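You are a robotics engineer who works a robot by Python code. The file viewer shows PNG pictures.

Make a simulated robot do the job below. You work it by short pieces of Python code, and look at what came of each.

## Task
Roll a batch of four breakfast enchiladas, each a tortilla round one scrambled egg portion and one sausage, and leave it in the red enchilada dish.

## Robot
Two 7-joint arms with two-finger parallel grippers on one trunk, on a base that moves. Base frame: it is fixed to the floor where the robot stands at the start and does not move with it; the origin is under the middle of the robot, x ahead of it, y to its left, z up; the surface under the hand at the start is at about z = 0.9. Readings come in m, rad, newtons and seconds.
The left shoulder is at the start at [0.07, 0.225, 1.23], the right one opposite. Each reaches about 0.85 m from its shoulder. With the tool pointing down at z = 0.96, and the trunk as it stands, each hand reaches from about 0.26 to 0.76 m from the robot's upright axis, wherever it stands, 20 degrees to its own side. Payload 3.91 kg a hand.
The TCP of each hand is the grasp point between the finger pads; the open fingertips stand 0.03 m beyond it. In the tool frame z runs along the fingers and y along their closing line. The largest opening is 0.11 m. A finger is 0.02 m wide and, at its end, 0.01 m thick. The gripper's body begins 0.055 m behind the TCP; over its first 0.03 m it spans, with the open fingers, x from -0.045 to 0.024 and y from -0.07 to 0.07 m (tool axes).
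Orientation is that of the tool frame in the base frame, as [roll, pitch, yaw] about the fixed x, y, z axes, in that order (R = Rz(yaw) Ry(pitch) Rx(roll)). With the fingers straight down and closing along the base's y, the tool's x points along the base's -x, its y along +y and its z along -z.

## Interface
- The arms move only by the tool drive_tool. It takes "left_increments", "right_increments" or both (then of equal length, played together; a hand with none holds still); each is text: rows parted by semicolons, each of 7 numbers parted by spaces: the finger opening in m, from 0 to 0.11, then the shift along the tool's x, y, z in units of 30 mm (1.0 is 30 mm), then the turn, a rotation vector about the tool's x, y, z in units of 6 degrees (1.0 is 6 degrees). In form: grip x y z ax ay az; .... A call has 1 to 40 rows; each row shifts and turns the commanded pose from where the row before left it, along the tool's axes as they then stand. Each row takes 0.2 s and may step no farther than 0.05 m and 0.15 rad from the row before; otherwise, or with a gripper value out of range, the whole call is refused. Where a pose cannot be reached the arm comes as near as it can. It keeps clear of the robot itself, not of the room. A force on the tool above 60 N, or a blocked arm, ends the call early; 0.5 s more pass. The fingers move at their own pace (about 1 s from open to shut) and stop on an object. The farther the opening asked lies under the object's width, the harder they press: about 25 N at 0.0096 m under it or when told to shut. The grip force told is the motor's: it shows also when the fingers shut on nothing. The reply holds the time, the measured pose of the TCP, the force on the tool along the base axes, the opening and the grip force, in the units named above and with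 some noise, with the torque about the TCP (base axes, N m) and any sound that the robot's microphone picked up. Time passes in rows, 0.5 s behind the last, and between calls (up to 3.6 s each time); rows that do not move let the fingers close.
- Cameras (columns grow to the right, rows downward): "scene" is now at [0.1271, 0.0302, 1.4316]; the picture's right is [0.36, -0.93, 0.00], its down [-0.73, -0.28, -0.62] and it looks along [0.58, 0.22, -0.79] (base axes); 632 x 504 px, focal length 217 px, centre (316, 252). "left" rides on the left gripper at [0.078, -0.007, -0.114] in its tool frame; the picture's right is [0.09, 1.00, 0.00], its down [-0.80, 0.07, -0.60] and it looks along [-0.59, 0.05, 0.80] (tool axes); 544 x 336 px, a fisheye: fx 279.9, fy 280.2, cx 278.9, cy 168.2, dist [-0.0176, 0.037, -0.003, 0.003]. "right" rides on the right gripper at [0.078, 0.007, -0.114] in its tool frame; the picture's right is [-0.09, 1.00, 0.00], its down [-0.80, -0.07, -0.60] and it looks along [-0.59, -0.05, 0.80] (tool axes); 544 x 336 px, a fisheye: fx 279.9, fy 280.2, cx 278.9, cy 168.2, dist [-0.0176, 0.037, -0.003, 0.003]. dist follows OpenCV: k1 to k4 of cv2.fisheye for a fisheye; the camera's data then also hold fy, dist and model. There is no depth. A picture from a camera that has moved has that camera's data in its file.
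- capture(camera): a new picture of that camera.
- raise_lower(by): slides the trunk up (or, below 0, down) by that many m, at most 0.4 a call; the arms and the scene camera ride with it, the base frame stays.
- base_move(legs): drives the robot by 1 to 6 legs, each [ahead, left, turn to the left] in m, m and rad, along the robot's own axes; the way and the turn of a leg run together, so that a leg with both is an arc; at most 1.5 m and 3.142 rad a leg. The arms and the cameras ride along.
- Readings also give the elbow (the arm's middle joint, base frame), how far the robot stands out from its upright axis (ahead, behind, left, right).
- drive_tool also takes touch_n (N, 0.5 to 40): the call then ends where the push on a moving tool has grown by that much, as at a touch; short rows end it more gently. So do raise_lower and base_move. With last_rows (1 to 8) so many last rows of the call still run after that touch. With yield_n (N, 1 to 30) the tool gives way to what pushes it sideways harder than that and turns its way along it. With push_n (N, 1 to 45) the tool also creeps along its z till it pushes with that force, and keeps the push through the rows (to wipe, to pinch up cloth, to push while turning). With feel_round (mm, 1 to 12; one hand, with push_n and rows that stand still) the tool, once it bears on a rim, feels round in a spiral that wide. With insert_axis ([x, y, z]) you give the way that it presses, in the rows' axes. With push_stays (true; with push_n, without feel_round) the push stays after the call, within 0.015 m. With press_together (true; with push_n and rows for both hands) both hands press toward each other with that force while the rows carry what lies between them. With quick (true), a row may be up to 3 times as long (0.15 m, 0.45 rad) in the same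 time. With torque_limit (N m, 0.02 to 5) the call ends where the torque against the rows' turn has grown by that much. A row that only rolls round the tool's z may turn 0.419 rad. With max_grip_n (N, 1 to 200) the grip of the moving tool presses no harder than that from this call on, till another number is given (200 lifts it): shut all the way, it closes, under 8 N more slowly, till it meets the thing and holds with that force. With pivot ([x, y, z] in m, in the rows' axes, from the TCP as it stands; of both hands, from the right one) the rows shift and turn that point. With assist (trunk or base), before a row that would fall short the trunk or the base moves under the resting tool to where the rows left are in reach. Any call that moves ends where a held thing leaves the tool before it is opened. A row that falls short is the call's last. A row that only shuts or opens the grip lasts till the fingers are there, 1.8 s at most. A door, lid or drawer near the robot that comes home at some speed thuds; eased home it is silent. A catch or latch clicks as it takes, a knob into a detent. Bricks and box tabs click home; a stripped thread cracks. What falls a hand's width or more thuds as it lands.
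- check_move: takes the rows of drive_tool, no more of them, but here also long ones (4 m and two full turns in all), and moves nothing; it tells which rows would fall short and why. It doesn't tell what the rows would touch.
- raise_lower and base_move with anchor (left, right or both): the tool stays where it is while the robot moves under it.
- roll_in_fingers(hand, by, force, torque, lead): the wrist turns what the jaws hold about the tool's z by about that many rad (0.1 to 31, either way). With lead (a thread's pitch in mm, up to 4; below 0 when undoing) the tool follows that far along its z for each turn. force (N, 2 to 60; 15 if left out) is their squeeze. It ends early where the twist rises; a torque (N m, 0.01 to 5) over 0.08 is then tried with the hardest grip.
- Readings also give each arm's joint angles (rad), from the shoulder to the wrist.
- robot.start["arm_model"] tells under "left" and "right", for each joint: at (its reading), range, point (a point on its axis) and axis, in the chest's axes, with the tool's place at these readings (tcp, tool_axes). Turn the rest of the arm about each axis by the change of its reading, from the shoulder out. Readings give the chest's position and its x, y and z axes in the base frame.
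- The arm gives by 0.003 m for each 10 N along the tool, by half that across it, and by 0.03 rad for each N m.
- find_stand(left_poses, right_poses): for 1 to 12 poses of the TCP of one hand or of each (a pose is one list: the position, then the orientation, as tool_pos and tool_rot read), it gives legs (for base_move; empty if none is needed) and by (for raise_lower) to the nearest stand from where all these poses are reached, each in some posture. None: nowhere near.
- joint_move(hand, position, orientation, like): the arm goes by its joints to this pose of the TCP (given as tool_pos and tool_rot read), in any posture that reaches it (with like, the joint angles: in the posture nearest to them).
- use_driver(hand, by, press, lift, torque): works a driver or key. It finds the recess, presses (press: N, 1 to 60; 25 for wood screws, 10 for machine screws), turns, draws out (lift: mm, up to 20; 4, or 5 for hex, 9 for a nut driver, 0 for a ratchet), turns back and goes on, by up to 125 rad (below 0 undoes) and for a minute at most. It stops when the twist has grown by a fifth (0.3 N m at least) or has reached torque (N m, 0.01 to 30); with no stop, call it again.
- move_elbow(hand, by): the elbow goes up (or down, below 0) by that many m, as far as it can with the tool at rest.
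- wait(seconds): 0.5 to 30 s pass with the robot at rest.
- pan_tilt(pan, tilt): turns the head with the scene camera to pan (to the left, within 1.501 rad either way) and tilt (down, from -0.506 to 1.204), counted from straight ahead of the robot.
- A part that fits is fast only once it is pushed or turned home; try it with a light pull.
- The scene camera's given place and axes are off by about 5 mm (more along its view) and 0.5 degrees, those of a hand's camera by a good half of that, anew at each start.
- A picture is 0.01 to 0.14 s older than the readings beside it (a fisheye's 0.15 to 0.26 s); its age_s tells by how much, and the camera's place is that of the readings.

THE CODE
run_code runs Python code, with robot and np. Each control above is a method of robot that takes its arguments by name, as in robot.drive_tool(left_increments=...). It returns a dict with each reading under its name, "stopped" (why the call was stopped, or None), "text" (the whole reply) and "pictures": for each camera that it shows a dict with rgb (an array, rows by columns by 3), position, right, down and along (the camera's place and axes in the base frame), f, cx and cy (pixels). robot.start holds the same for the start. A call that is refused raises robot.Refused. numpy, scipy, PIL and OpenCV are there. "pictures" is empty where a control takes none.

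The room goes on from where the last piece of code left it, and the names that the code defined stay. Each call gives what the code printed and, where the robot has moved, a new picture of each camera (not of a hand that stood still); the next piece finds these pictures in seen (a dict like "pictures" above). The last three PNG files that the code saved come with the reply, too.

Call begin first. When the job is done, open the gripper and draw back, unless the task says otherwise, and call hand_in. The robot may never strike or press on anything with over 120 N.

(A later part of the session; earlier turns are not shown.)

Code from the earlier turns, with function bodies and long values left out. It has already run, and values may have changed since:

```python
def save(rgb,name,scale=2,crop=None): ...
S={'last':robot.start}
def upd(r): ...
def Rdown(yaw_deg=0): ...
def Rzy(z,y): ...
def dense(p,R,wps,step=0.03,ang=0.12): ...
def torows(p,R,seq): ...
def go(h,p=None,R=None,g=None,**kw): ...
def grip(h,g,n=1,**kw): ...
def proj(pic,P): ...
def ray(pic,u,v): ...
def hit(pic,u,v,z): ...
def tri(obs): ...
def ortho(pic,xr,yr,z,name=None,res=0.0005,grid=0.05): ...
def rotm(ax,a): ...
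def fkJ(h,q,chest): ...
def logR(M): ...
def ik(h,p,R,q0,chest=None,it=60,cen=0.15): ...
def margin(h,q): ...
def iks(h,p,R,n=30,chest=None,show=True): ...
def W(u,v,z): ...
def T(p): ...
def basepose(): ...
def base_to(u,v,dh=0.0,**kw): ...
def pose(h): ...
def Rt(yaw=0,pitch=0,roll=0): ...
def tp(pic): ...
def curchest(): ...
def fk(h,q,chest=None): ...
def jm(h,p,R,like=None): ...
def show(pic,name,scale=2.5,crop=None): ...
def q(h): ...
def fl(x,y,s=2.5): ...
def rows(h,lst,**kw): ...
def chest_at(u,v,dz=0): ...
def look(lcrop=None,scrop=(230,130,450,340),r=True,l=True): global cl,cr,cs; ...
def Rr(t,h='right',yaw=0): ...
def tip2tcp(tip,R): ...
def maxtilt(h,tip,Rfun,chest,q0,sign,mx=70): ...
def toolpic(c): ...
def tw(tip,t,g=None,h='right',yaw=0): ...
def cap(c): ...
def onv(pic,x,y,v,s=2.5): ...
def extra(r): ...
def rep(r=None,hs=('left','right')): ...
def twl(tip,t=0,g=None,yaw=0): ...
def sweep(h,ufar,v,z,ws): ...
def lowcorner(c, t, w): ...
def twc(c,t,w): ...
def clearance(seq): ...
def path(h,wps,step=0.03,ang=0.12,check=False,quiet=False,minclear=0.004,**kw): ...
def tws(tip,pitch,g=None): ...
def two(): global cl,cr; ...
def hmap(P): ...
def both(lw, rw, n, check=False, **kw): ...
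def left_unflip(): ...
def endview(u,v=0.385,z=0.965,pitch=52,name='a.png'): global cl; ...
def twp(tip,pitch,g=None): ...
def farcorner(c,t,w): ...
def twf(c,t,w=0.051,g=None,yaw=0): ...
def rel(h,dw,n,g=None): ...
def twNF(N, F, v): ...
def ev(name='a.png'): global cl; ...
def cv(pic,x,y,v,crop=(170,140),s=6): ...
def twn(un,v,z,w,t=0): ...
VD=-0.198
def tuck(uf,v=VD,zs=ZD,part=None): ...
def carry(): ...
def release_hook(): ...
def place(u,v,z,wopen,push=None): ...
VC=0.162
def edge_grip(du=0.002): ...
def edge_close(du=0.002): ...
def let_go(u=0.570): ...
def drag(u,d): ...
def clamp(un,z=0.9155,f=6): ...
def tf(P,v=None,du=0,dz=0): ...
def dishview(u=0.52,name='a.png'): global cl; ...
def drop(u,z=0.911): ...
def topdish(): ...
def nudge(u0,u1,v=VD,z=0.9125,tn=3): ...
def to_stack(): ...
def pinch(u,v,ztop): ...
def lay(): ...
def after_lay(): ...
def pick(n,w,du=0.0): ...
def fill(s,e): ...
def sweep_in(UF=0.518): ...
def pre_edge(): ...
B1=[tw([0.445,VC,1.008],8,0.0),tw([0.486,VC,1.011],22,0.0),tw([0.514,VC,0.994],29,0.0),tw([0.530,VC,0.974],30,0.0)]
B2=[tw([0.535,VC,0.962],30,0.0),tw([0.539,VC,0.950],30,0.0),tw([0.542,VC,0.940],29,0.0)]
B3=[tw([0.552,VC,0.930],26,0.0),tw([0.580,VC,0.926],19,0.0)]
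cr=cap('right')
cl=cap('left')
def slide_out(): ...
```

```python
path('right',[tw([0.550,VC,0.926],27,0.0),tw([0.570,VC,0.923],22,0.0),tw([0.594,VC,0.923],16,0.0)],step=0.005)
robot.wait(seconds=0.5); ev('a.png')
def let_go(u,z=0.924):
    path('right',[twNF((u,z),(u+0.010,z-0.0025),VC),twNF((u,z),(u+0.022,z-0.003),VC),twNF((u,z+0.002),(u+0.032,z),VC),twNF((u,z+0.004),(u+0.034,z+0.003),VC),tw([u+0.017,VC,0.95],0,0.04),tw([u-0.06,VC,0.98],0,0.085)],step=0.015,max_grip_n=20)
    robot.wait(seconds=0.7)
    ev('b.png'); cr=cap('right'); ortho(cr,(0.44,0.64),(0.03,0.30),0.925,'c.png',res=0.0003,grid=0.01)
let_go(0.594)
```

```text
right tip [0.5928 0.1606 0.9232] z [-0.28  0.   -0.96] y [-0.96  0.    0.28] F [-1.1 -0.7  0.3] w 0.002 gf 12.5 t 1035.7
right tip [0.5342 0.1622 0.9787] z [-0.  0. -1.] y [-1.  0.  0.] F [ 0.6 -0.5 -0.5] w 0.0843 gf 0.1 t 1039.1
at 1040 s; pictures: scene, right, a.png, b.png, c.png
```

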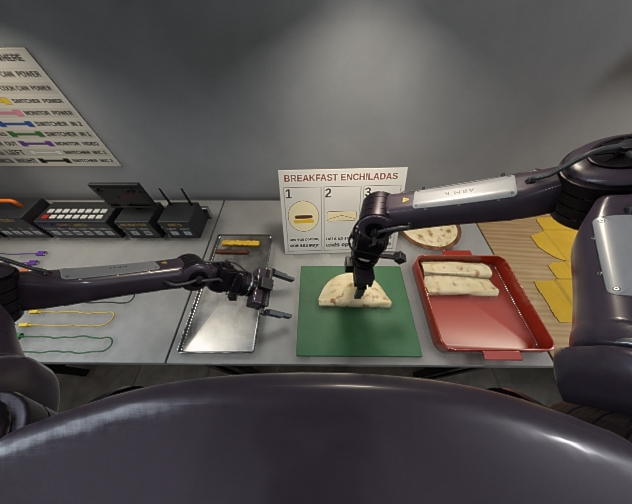

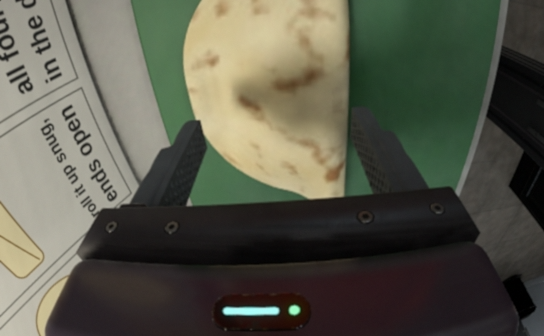

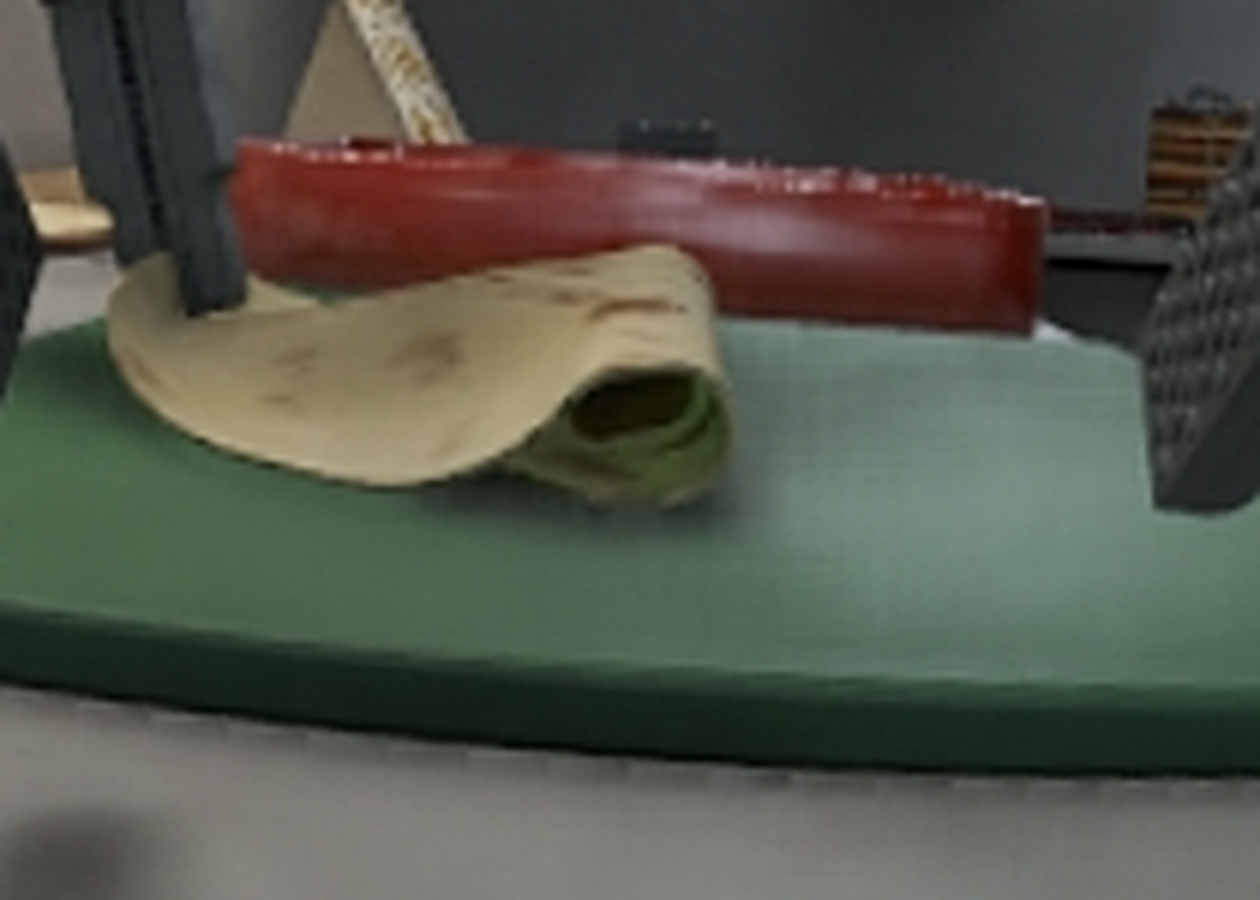

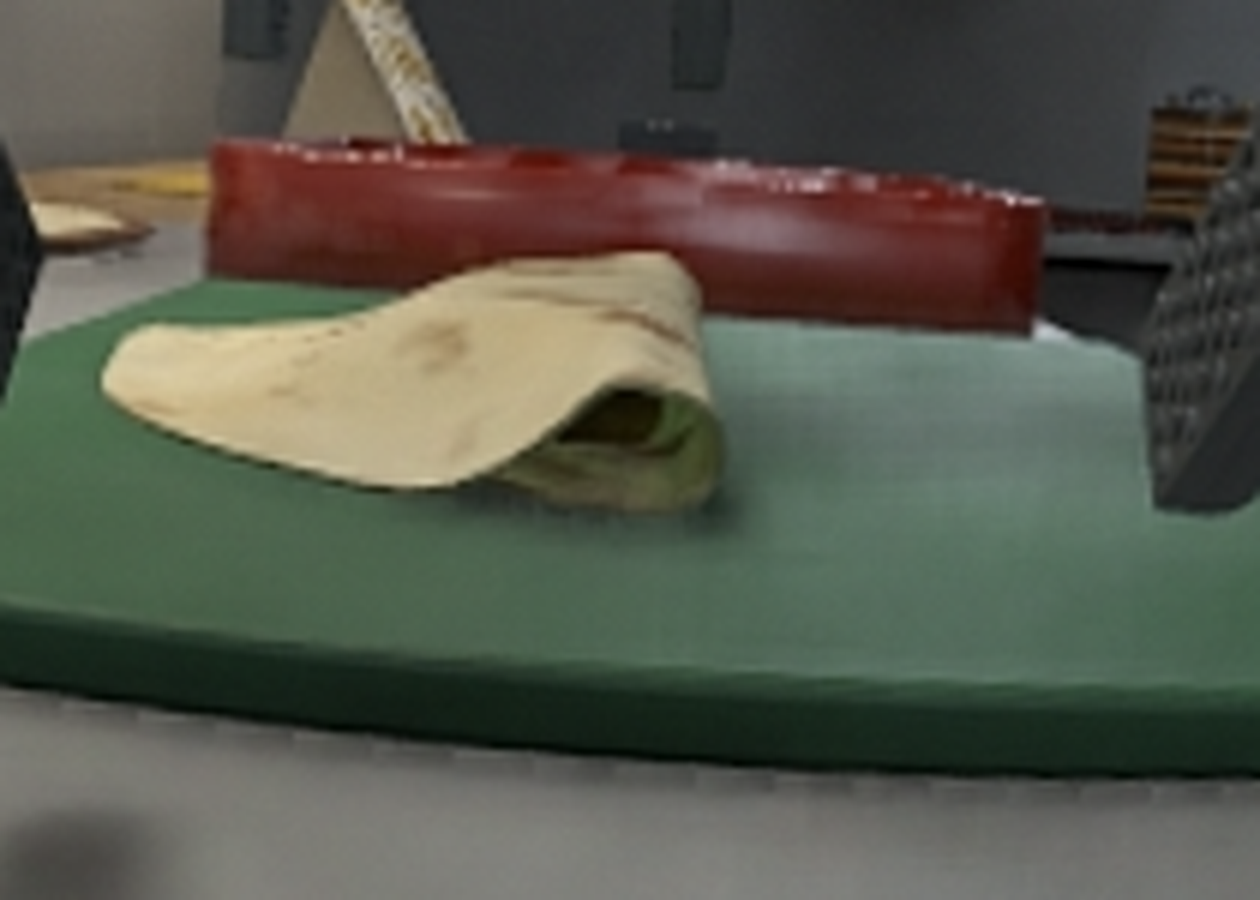

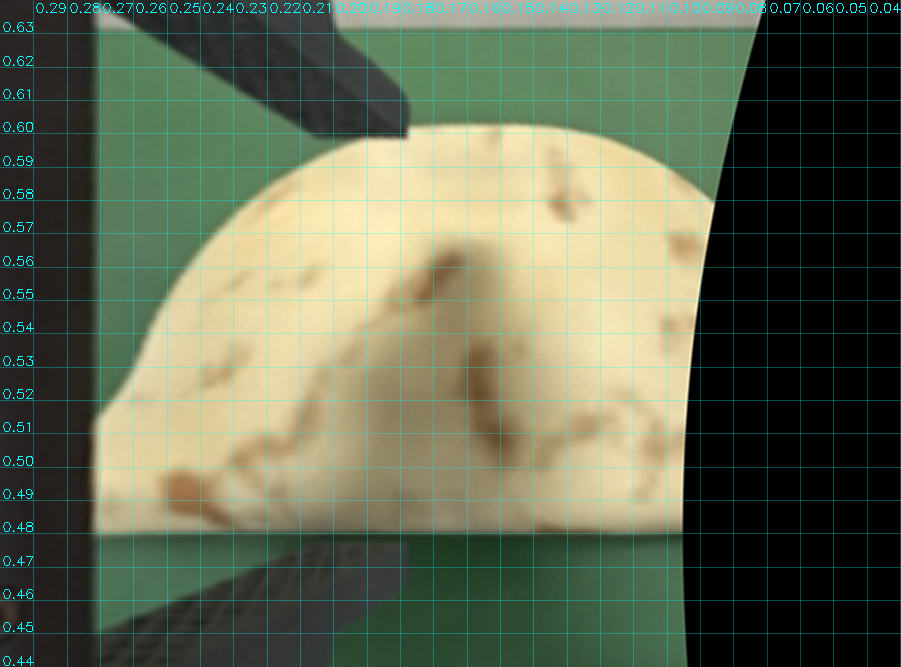

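```python
clamp(0.480,z=0.9165,f=6)
assert S['last']['right_gripper_force']>3
path('right',[tw([0.508,VC,0.985],0,0.03)],step=0.01)
endview(0.505,0.40,0.975,52,'x.png'); show(cl,'c.png',6,(170,110,380,260))
```

```text
right tip [0.5166 0.1626 0.9456] z [-0.  0. -1.] y [-1.  0.  0.] F [ 0.4  0.2 -0.3] w 0.0843 gf 0.0 t 1040.6
right tip [0.5166 0.1627 0.9458] z [-0.  0. -1.] y [-1.  0.  0.] F [-0.2  0.1 -0.7] w 0.0843 gf 0.0 t 1041.1
right tip [0.5179 0.1618 0.9226] z [-0.   -0.01 -1.  ] y [-1. -0.  0.] F [ 0.5  0.7 -0.4] w 0.0843 gf 0.1 t 1042.1
right tip [0.5185 0.1619 0.9152] z [-0.  0. -1.] y [-1.  0.  0.] F [-0.6  0.7 -0.4] w 0.0843 gf 0.0 t 1043.0
right tip [0.5079 0.1624 0.9177] z [ 0.01 -0.   -1.  ] y [-1.   -0.   -0.01] F [-0.8  0.2  0.5] w 0.0577 gf 0.6 t 1044.3
right tip [0.5076 0.1622 0.9177] z [ 0. -0. -1.] y [-1. -0. -0.] F [ 0.6 -0.1  0.6] w 0.0512 gf 4.1 t 1046.0
right tip [0.5076 0.1621 0.9177] z [ 0. -0. -1.] y [-1. -0. -0.] F [0.1 0.3 1.3] w 0.0512 gf 4.1 t 1046.7
right tip [0.5067 0.1624 0.932 ] z [ 0.    0.01 -1.  ] y [-1.    0.01 -0.  ] F [ 0.1 -0.6 -0.8] w 0.0513 gf 4.6 t 1047.9
right tip [0.5077 0.1625 0.9849] z [ 0. -0. -1.] y [-1. -0. -0.] F [ 0.2  0.4 -1.2] w 0.0513 gf 4.1 t 1050.1
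left tip [0.504  0.3761 0.9572] z [-0.01 -0.79 -0.61] y [ 1.   -0.01 -0.  ] F [ 0.1  0.7 -1.2] w 0.1099 gf 0.0 t 1050.9
at 1052 s; pictures: scene, right, left, b.png, x.png, c.png
```

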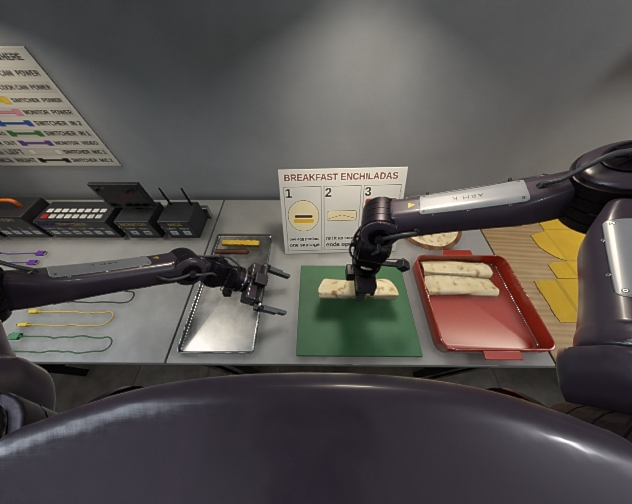

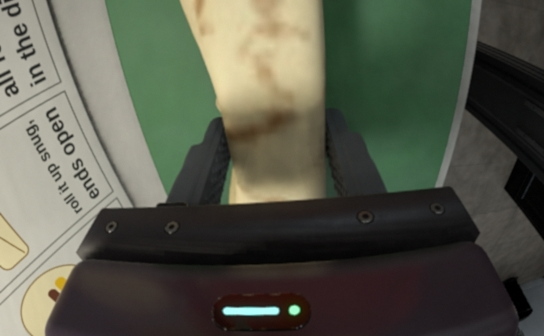

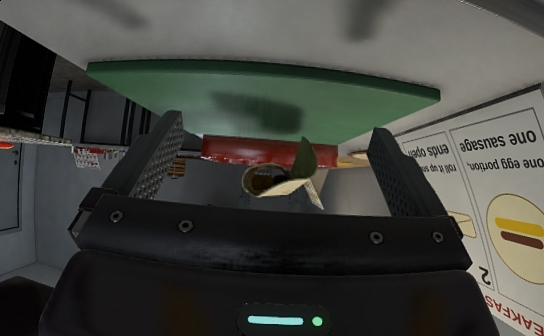

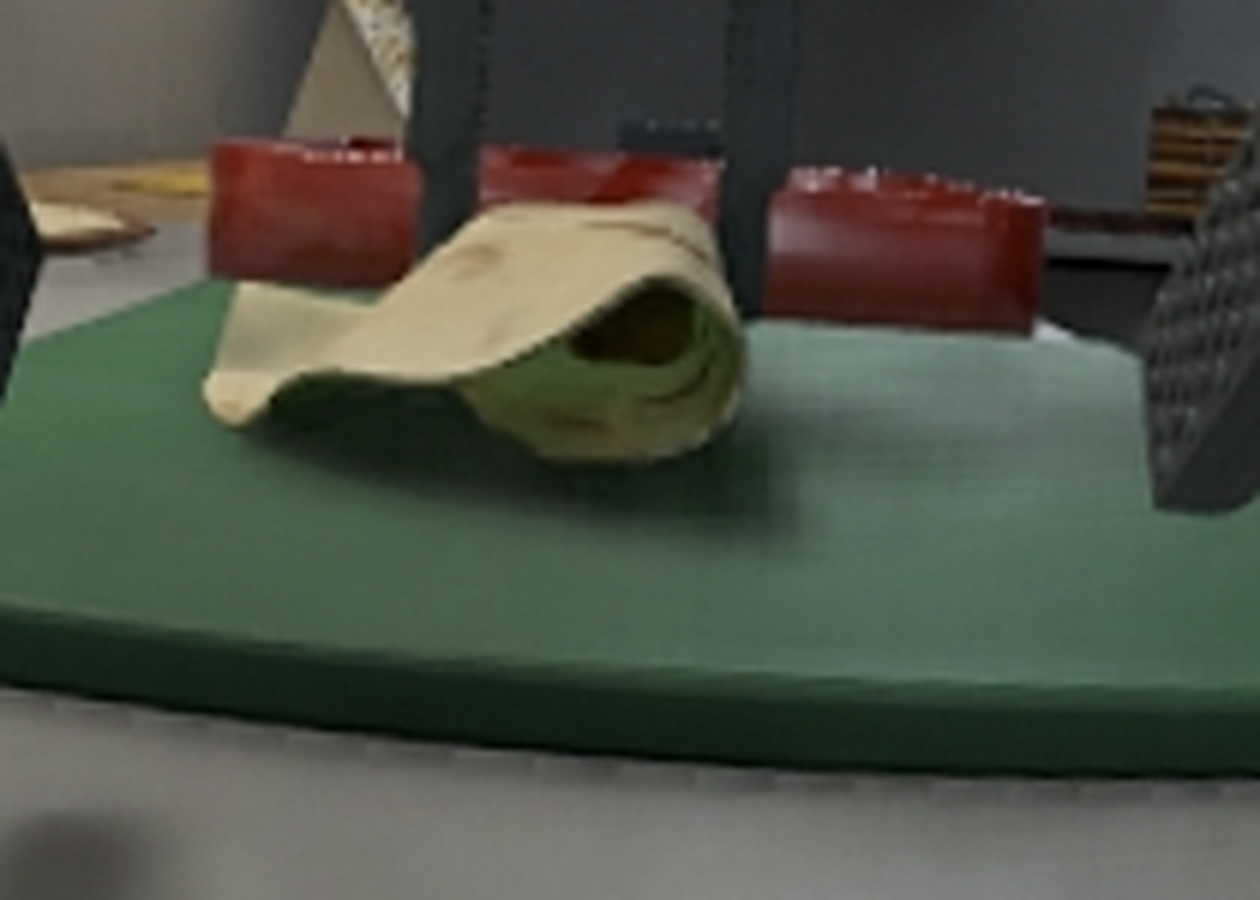

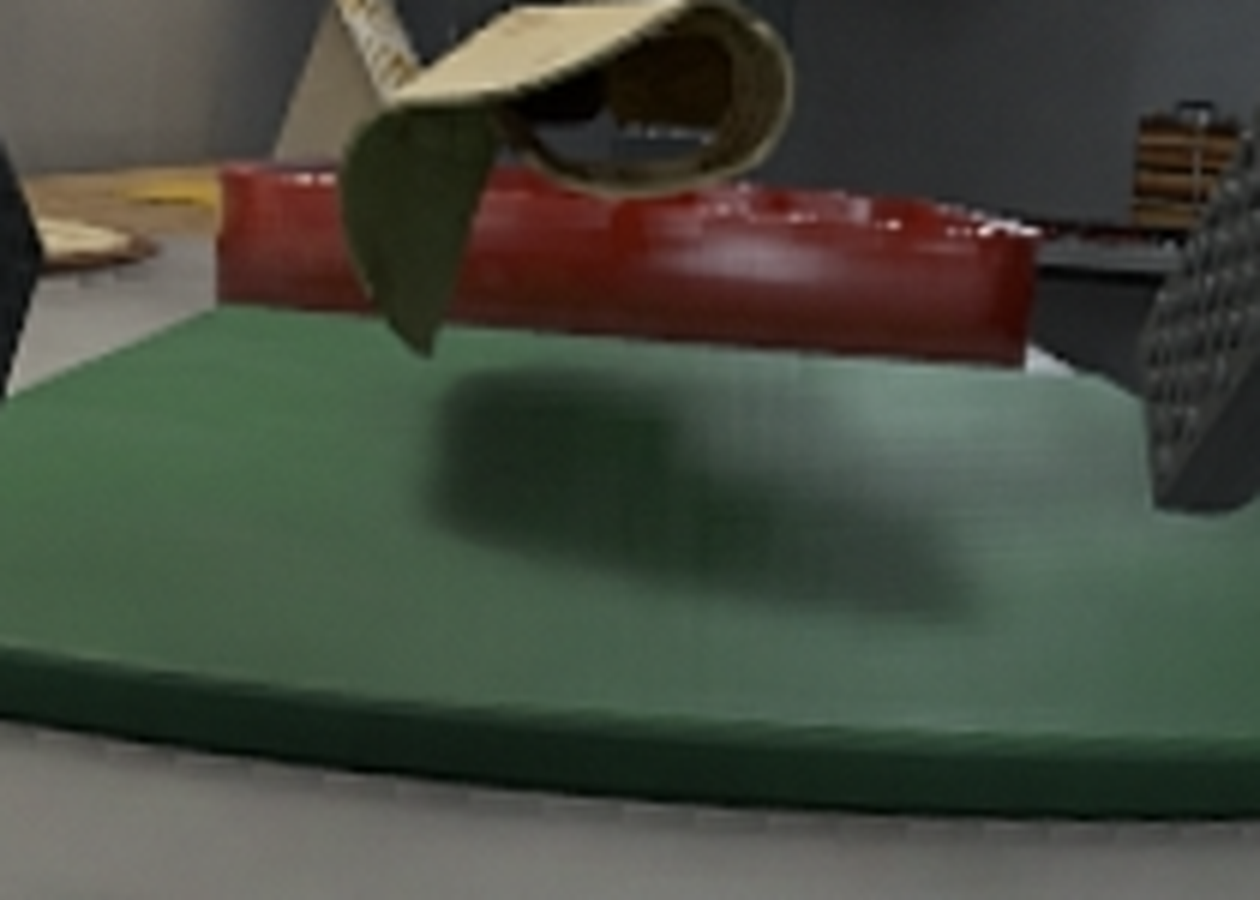

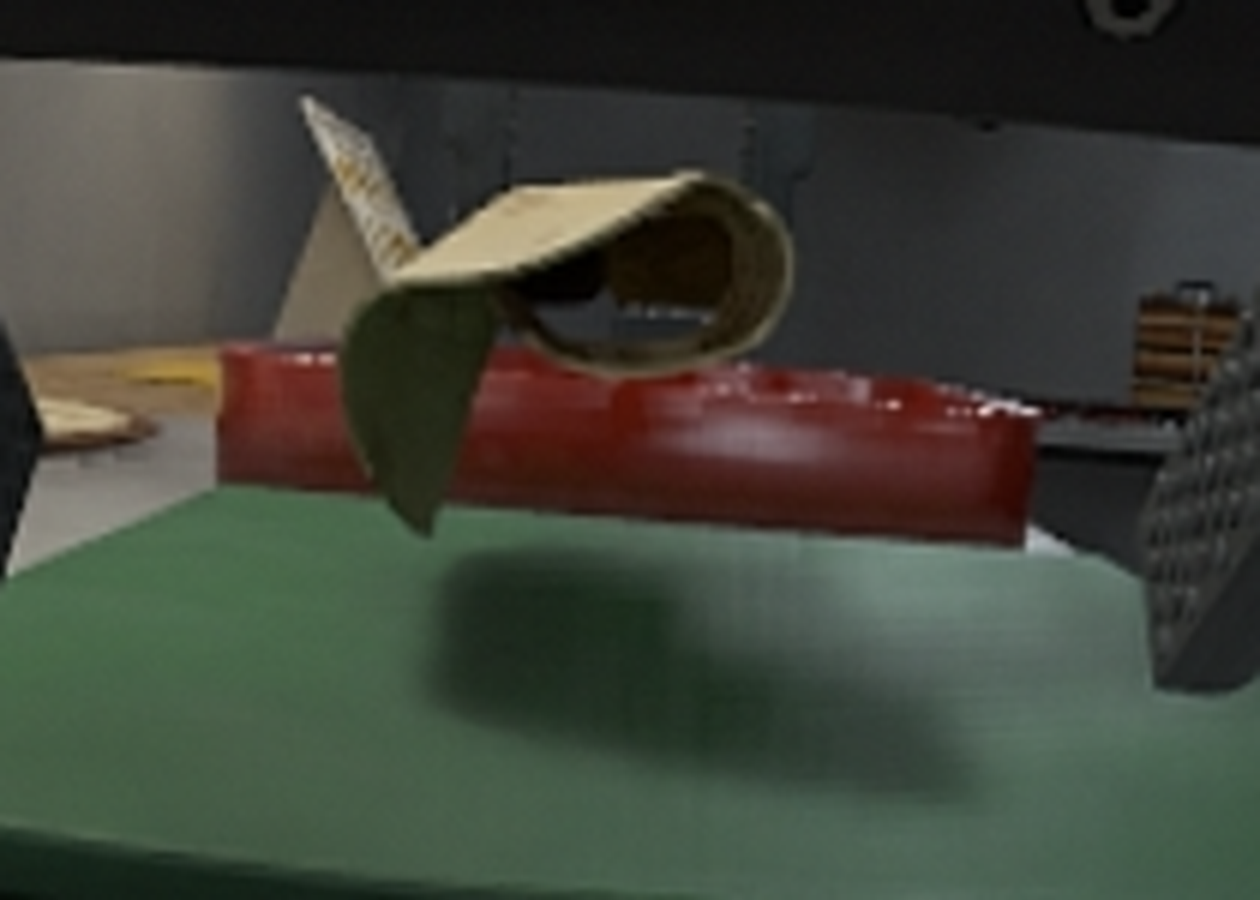

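```python
def rehearse():
    path('right',tf([(0.48,0.99,22),(0.455,0.982,32)]),step=0.015)
    path('right',tf([(0.458,0.967,32),(0.476,0.954,32),(0.498,0.942,30),(0.520,0.932,24)]),step=0.006)
    robot.wait(seconds=0.5); cl=cap('left'); show(cl,'a.png',6,(180,130,390,280))
    path('right',tf([(0.542,0.925,14),(0.560,0.921,4),(0.568,0.920,0)]),step=0.006)
    robot.wait(seconds=0.5); cl=cap('left'); show(cl,'b.png',6,(170,130,380,280))
    cs=cap('scene'); ortho(cs,(0.44,0.70),(-0.35,0.32),0.925,'c.png',res=0.0005,grid=0.02)
rehearse()
```

```text
right tip [0.4325 0.1623 0.9944] z [-0.53 -0.   -0.85] y [-0.85  0.    0.53] F [ 0.5  0.1 -1.7] w 0.0515 gf 4.0 t 1053.4
right tip [0.4963 0.1622 0.9429] z [-0.4  -0.01 -0.91] y [-0.91  0.    0.4 ] F [ 0.2  0.2 -1. ] w 0.0515 gf 3.7 t 1056.8
right tip [0.5431 0.1618 0.9217] z [ 0.    0.01 -1.  ] y [-1.  0. -0.] F [-1.4 -0.6  0.9] w 0.0515 gf 4.4 t 1060.3
at 1061 s; pictures: scene, right, a.png, b.png, c.png
```

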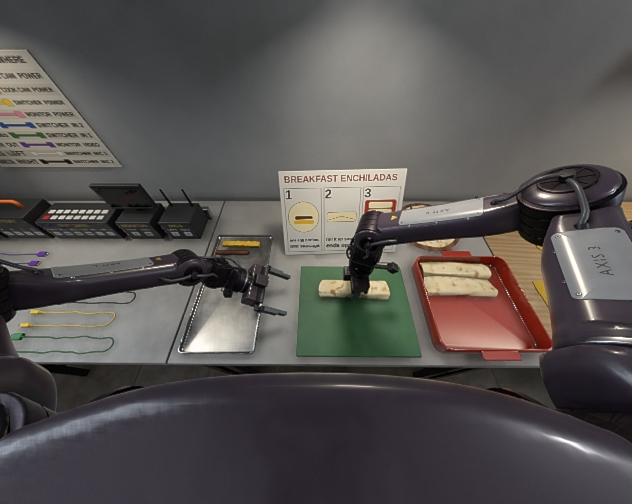

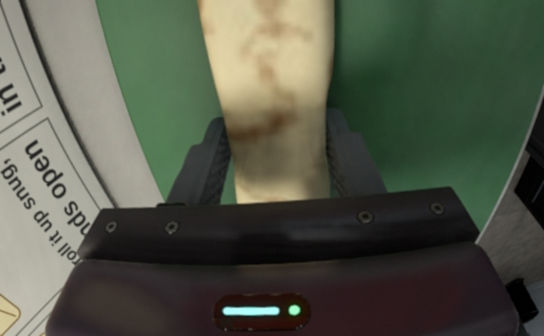

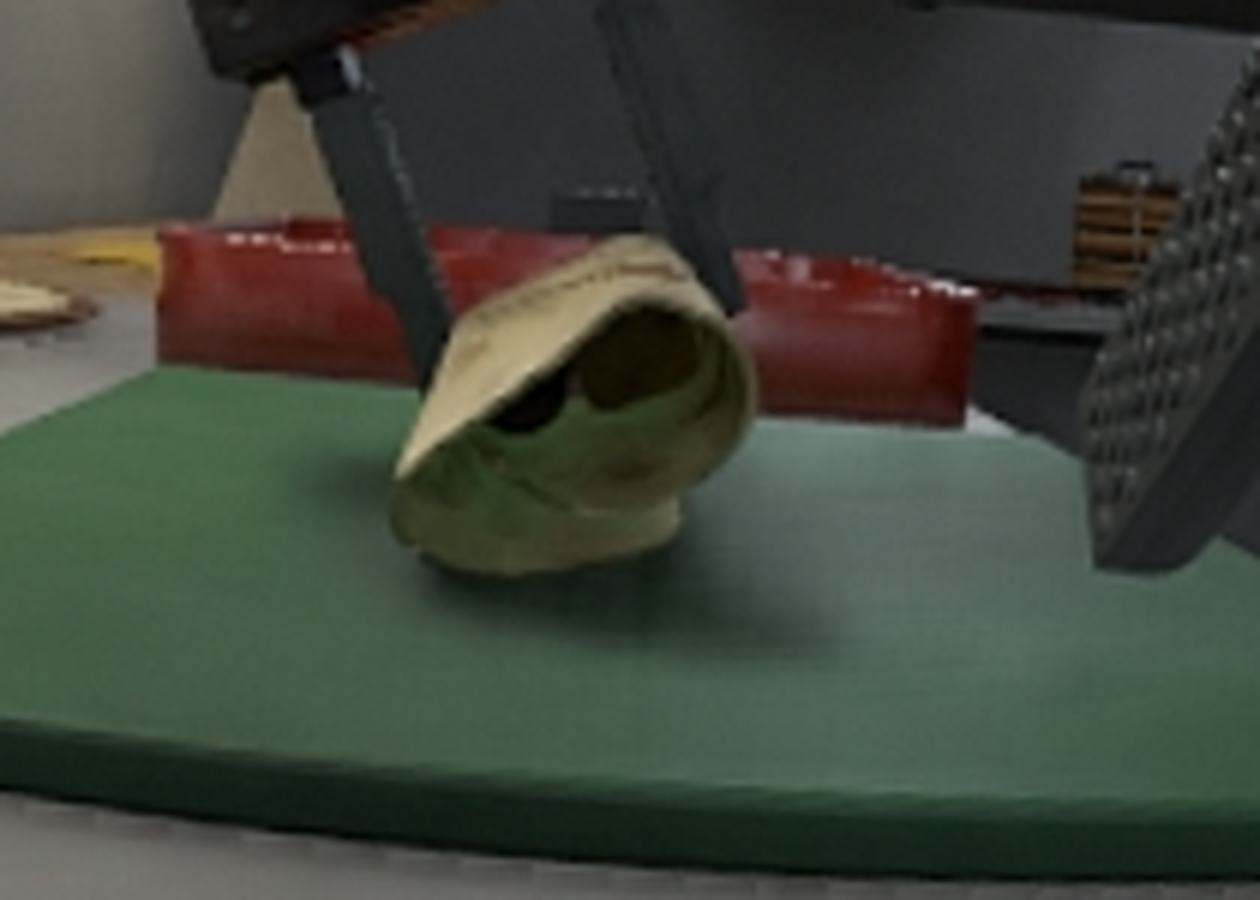

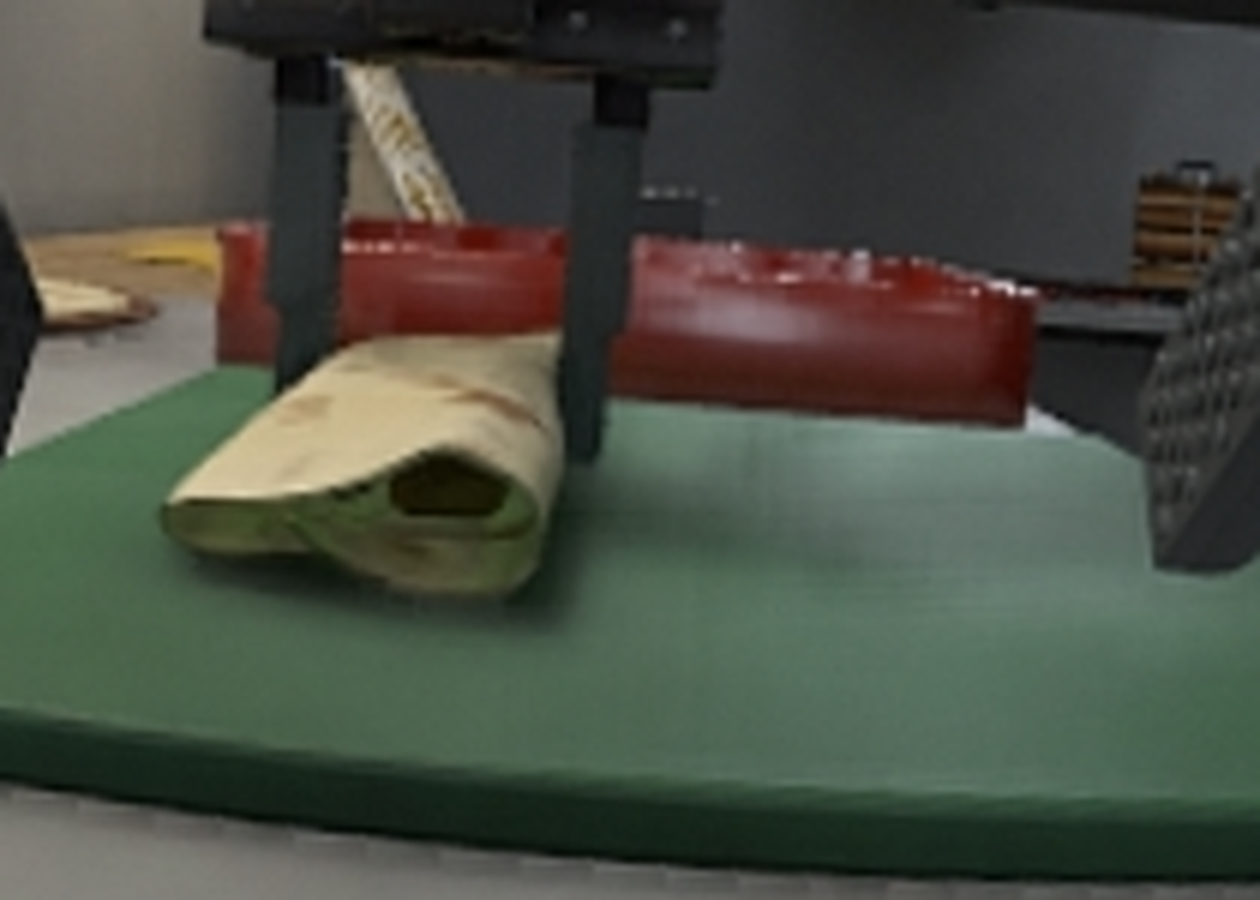

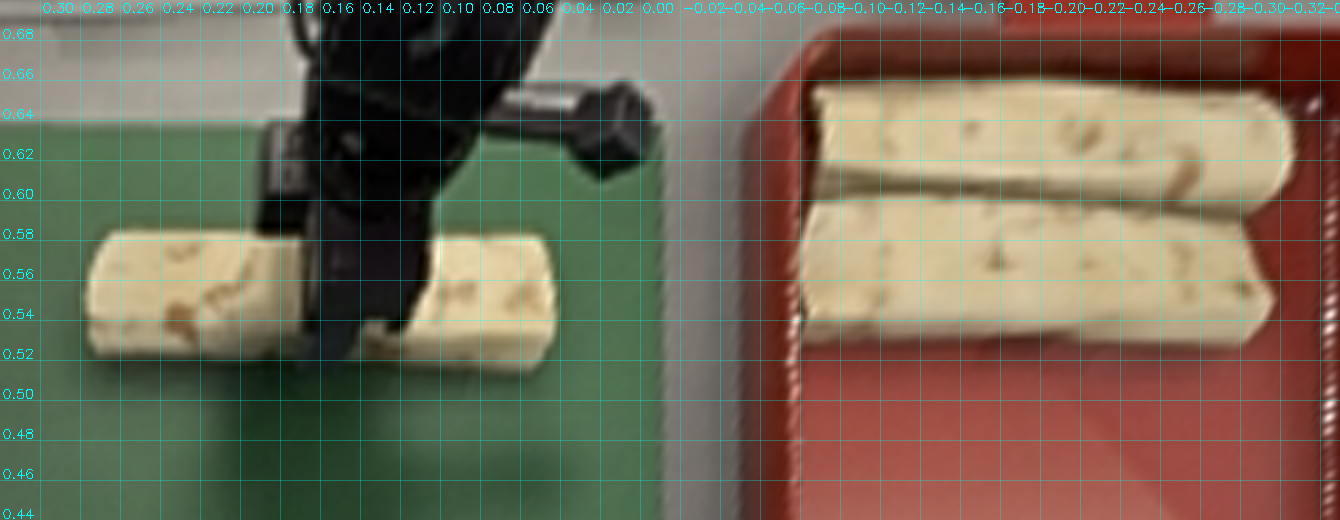

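```python
import inspect
path('right',tf([(0.55,0.935,5),(0.53,0.97,10),(0.51,1.05,12)]),step=0.015)
robot.wait(seconds=0.5)
path('left',[([0.505,0.43,1.08],Rt(-90,52),0.11)],step=0.03)
robot.wait(seconds=0.5); cl=cap('left'); show(cl,'a.png',3,(100,60,480,320))
path('right',tf([(0.52,1.05,15)],v=-0.02),step=0.025,check=True)
print(S['last']['right_gripper_width'])
```

```text
right tip [0.4851 0.1619 1.0547] z [-0.2   0.   -0.98] y [-0.98 -0.    0.2 ] F [ 0.8 -0.6 -1.2] w 0.0515 gf 3.9 t 1063.4
left tip [0.5034 0.4048 1.0615] z [ 0.   -0.79 -0.61] y [1. 0. 0.] F [-0.6 -0.5 -0.6] w 0.1099 gf 0.1 t 1065.4
every row is in reach
0.0515
at 1067 s; pictures: scene, right, left, a.png
```

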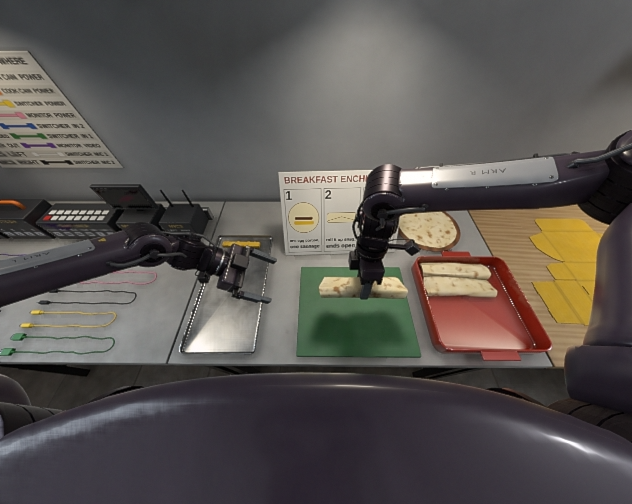

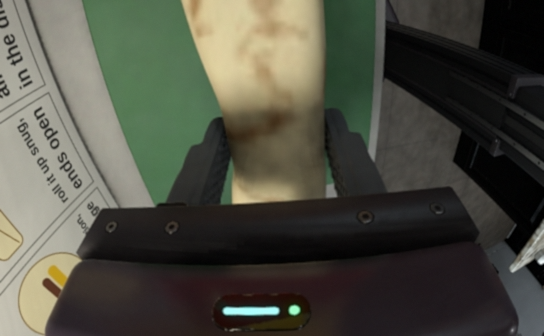

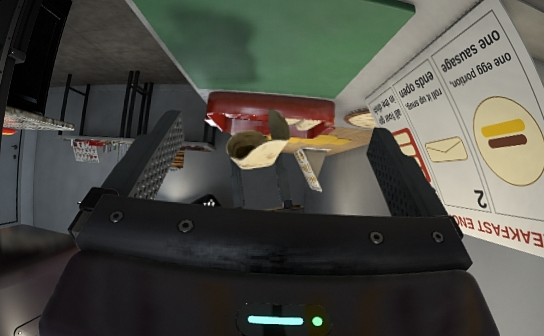

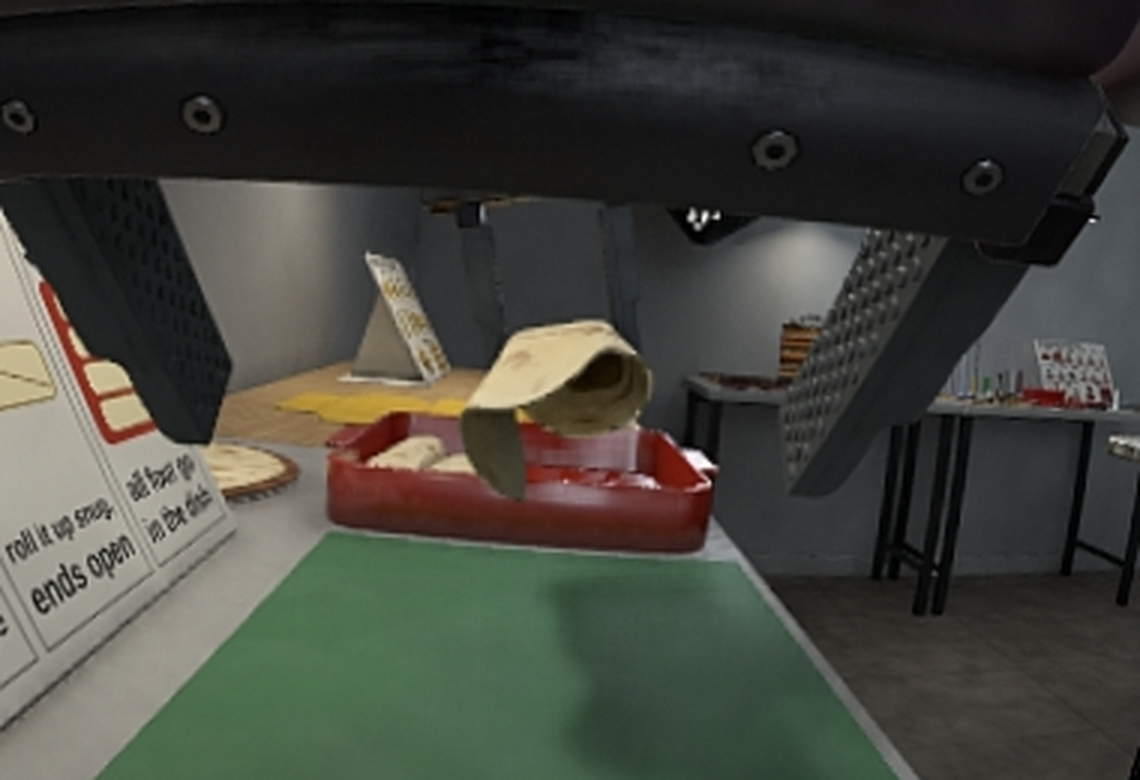

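```python
path('right',tf([(0.52,1.05,15)],v=-0.02),step=0.025)
base_to(0.13,0.11)
rep()
TK=[(0.455,0.982,32),(0.458,0.967,32),(0.476,0.954,32),(0.498,0.942,30),(0.520,0.932,24),(0.542,0.925,14),(0.560,0.921,4),(0.568,0.920,0)]
path('right',tf([(0.46,1.05,20),(0.41,1.0,30)],v=VD)+tf(TK,v=VD,du=-0.058,dz=-0.006),step=0.03,check=True)
dishview(0.48)
```

```text
right tip [ 0.496  -0.0216  1.0552] z [-0.26  0.   -0.96] y [-0.96  0.    0.26] F [-0.2  0.7 -1.7] w 0.0515 gf 3.7 t 1069.2
base [ 0.1244  0.1108 -0.008 ] None
left tip [0.5338 0.2259 1.0612] z [-0.01 -0.79 -0.61] y [ 1.   -0.01  0.  ] F [ 0.  -0.1 -0.3] w 0.1099 gf 0.0 t 1075.8
right tip [ 0.5189 -0.1972  1.0559] z [-0.26  0.01 -0.96] y [-0.96  0.01  0.26] F [0.1 0.3 1.3] w 0.0515 gf 4.4 t 1075.8
every row is in reach
left tip [0.4777 0.0488 1.0518] z [-0.   -0.4  -0.91] y [ 1. -0. -0.] F [ 0.6 -0.5  0.6] w 0.1099 gf 0.1 t 1078.1
at 1079 s; pictures: scene, right, left, a.png
```

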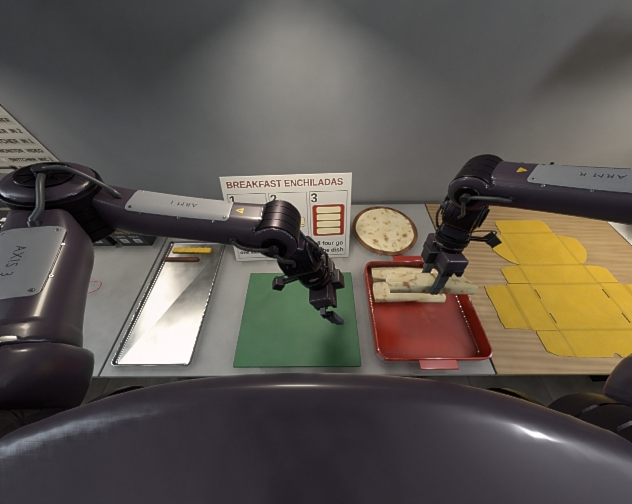

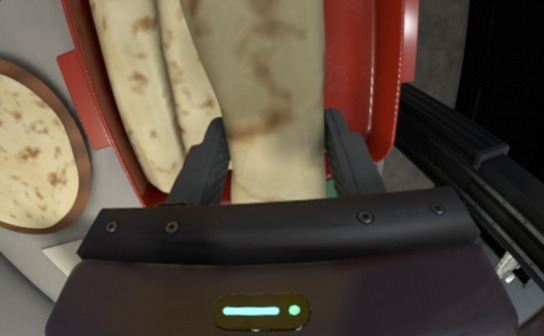

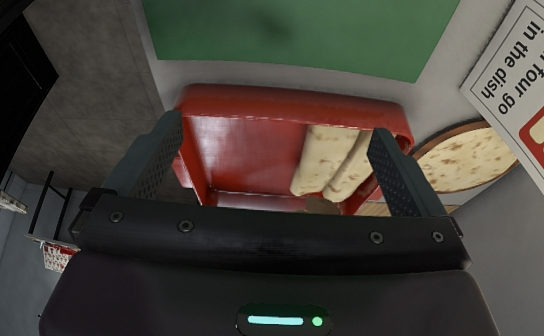

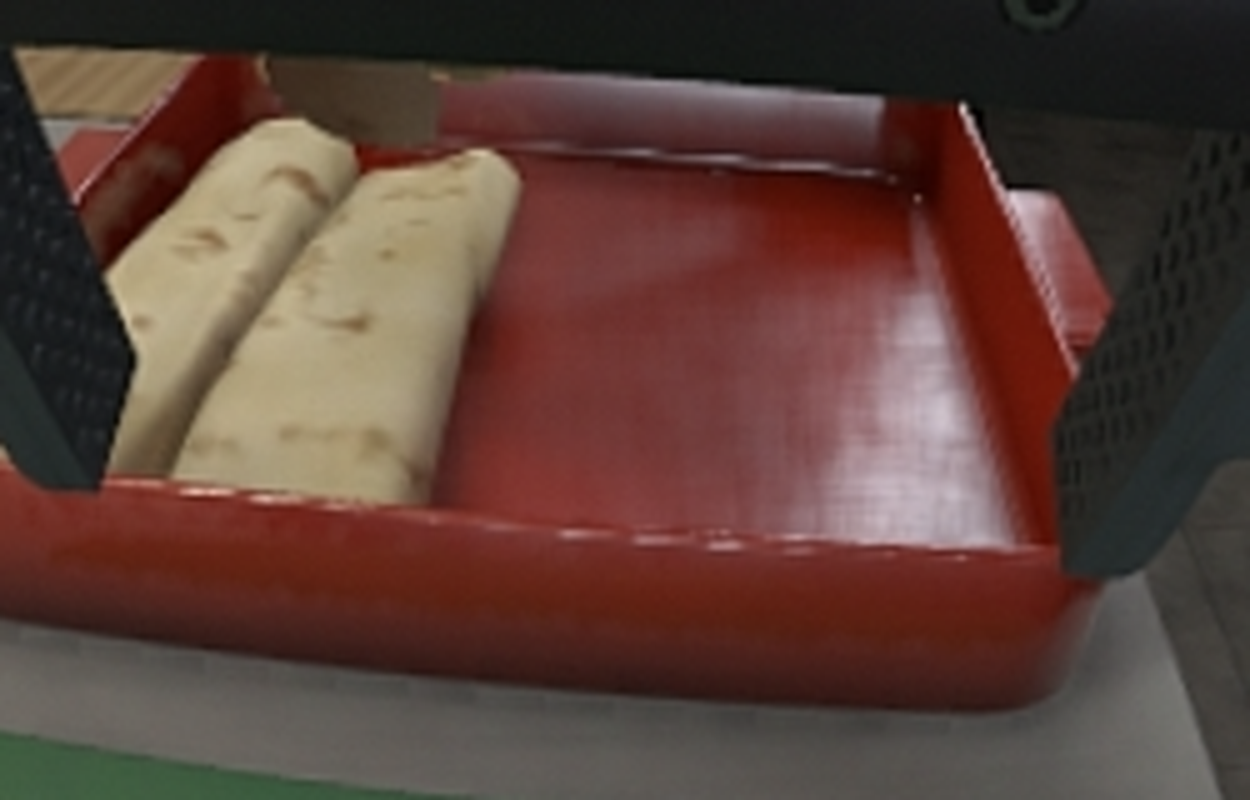

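```python
path('right',tf([(0.46,1.05,20),(0.41,1.0,30)],v=VD)+tf(TK[:1],v=VD,du=-0.058,dz=-0.006),step=0.015)
robot.wait(seconds=0.5); cl=cap('left'); show(cl,'a.png',5,(150,110,400,270))
path('right',tf(TK[1:5],v=VD,du=-0.058,dz=-0.006),step=0.006)
robot.wait(seconds=0.5); cl=cap('left'); show(cl,'b.png',5,(150,110,400,270))
path('right',tf(TK[5:],v=VD,du=-0.058,dz=-0.006),step=0.006)
robot.wait(seconds=0.5); cl=cap('left'); show(cl,'c.png',5,(150,110,400,270))
```

```text
right tip [ 0.374  -0.1997  0.9878] z [-0.53 -0.   -0.85] y [-0.85 -0.    0.53] F [ 0.5 -0.2 -1.5] w 0.0515 gf 4.5 t 1082.9
right tip [ 0.4383 -0.1979  0.938 ] z [-0.41 -0.   -0.91] y [-0.91  0.    0.41] F [ 0.5 -0.3 -1. ] w 0.0515 gf 4.1 t 1087.3
right tip [ 0.4839 -0.1974  0.9159] z [-0.  0. -1.] y [-1.  0.  0.] F [-0.7 -0.1 -0.1] w 0.0515 gf 4.0 t 1090.1
at 1091 s; pictures: scene, right, a.png, b.png, c.png
```

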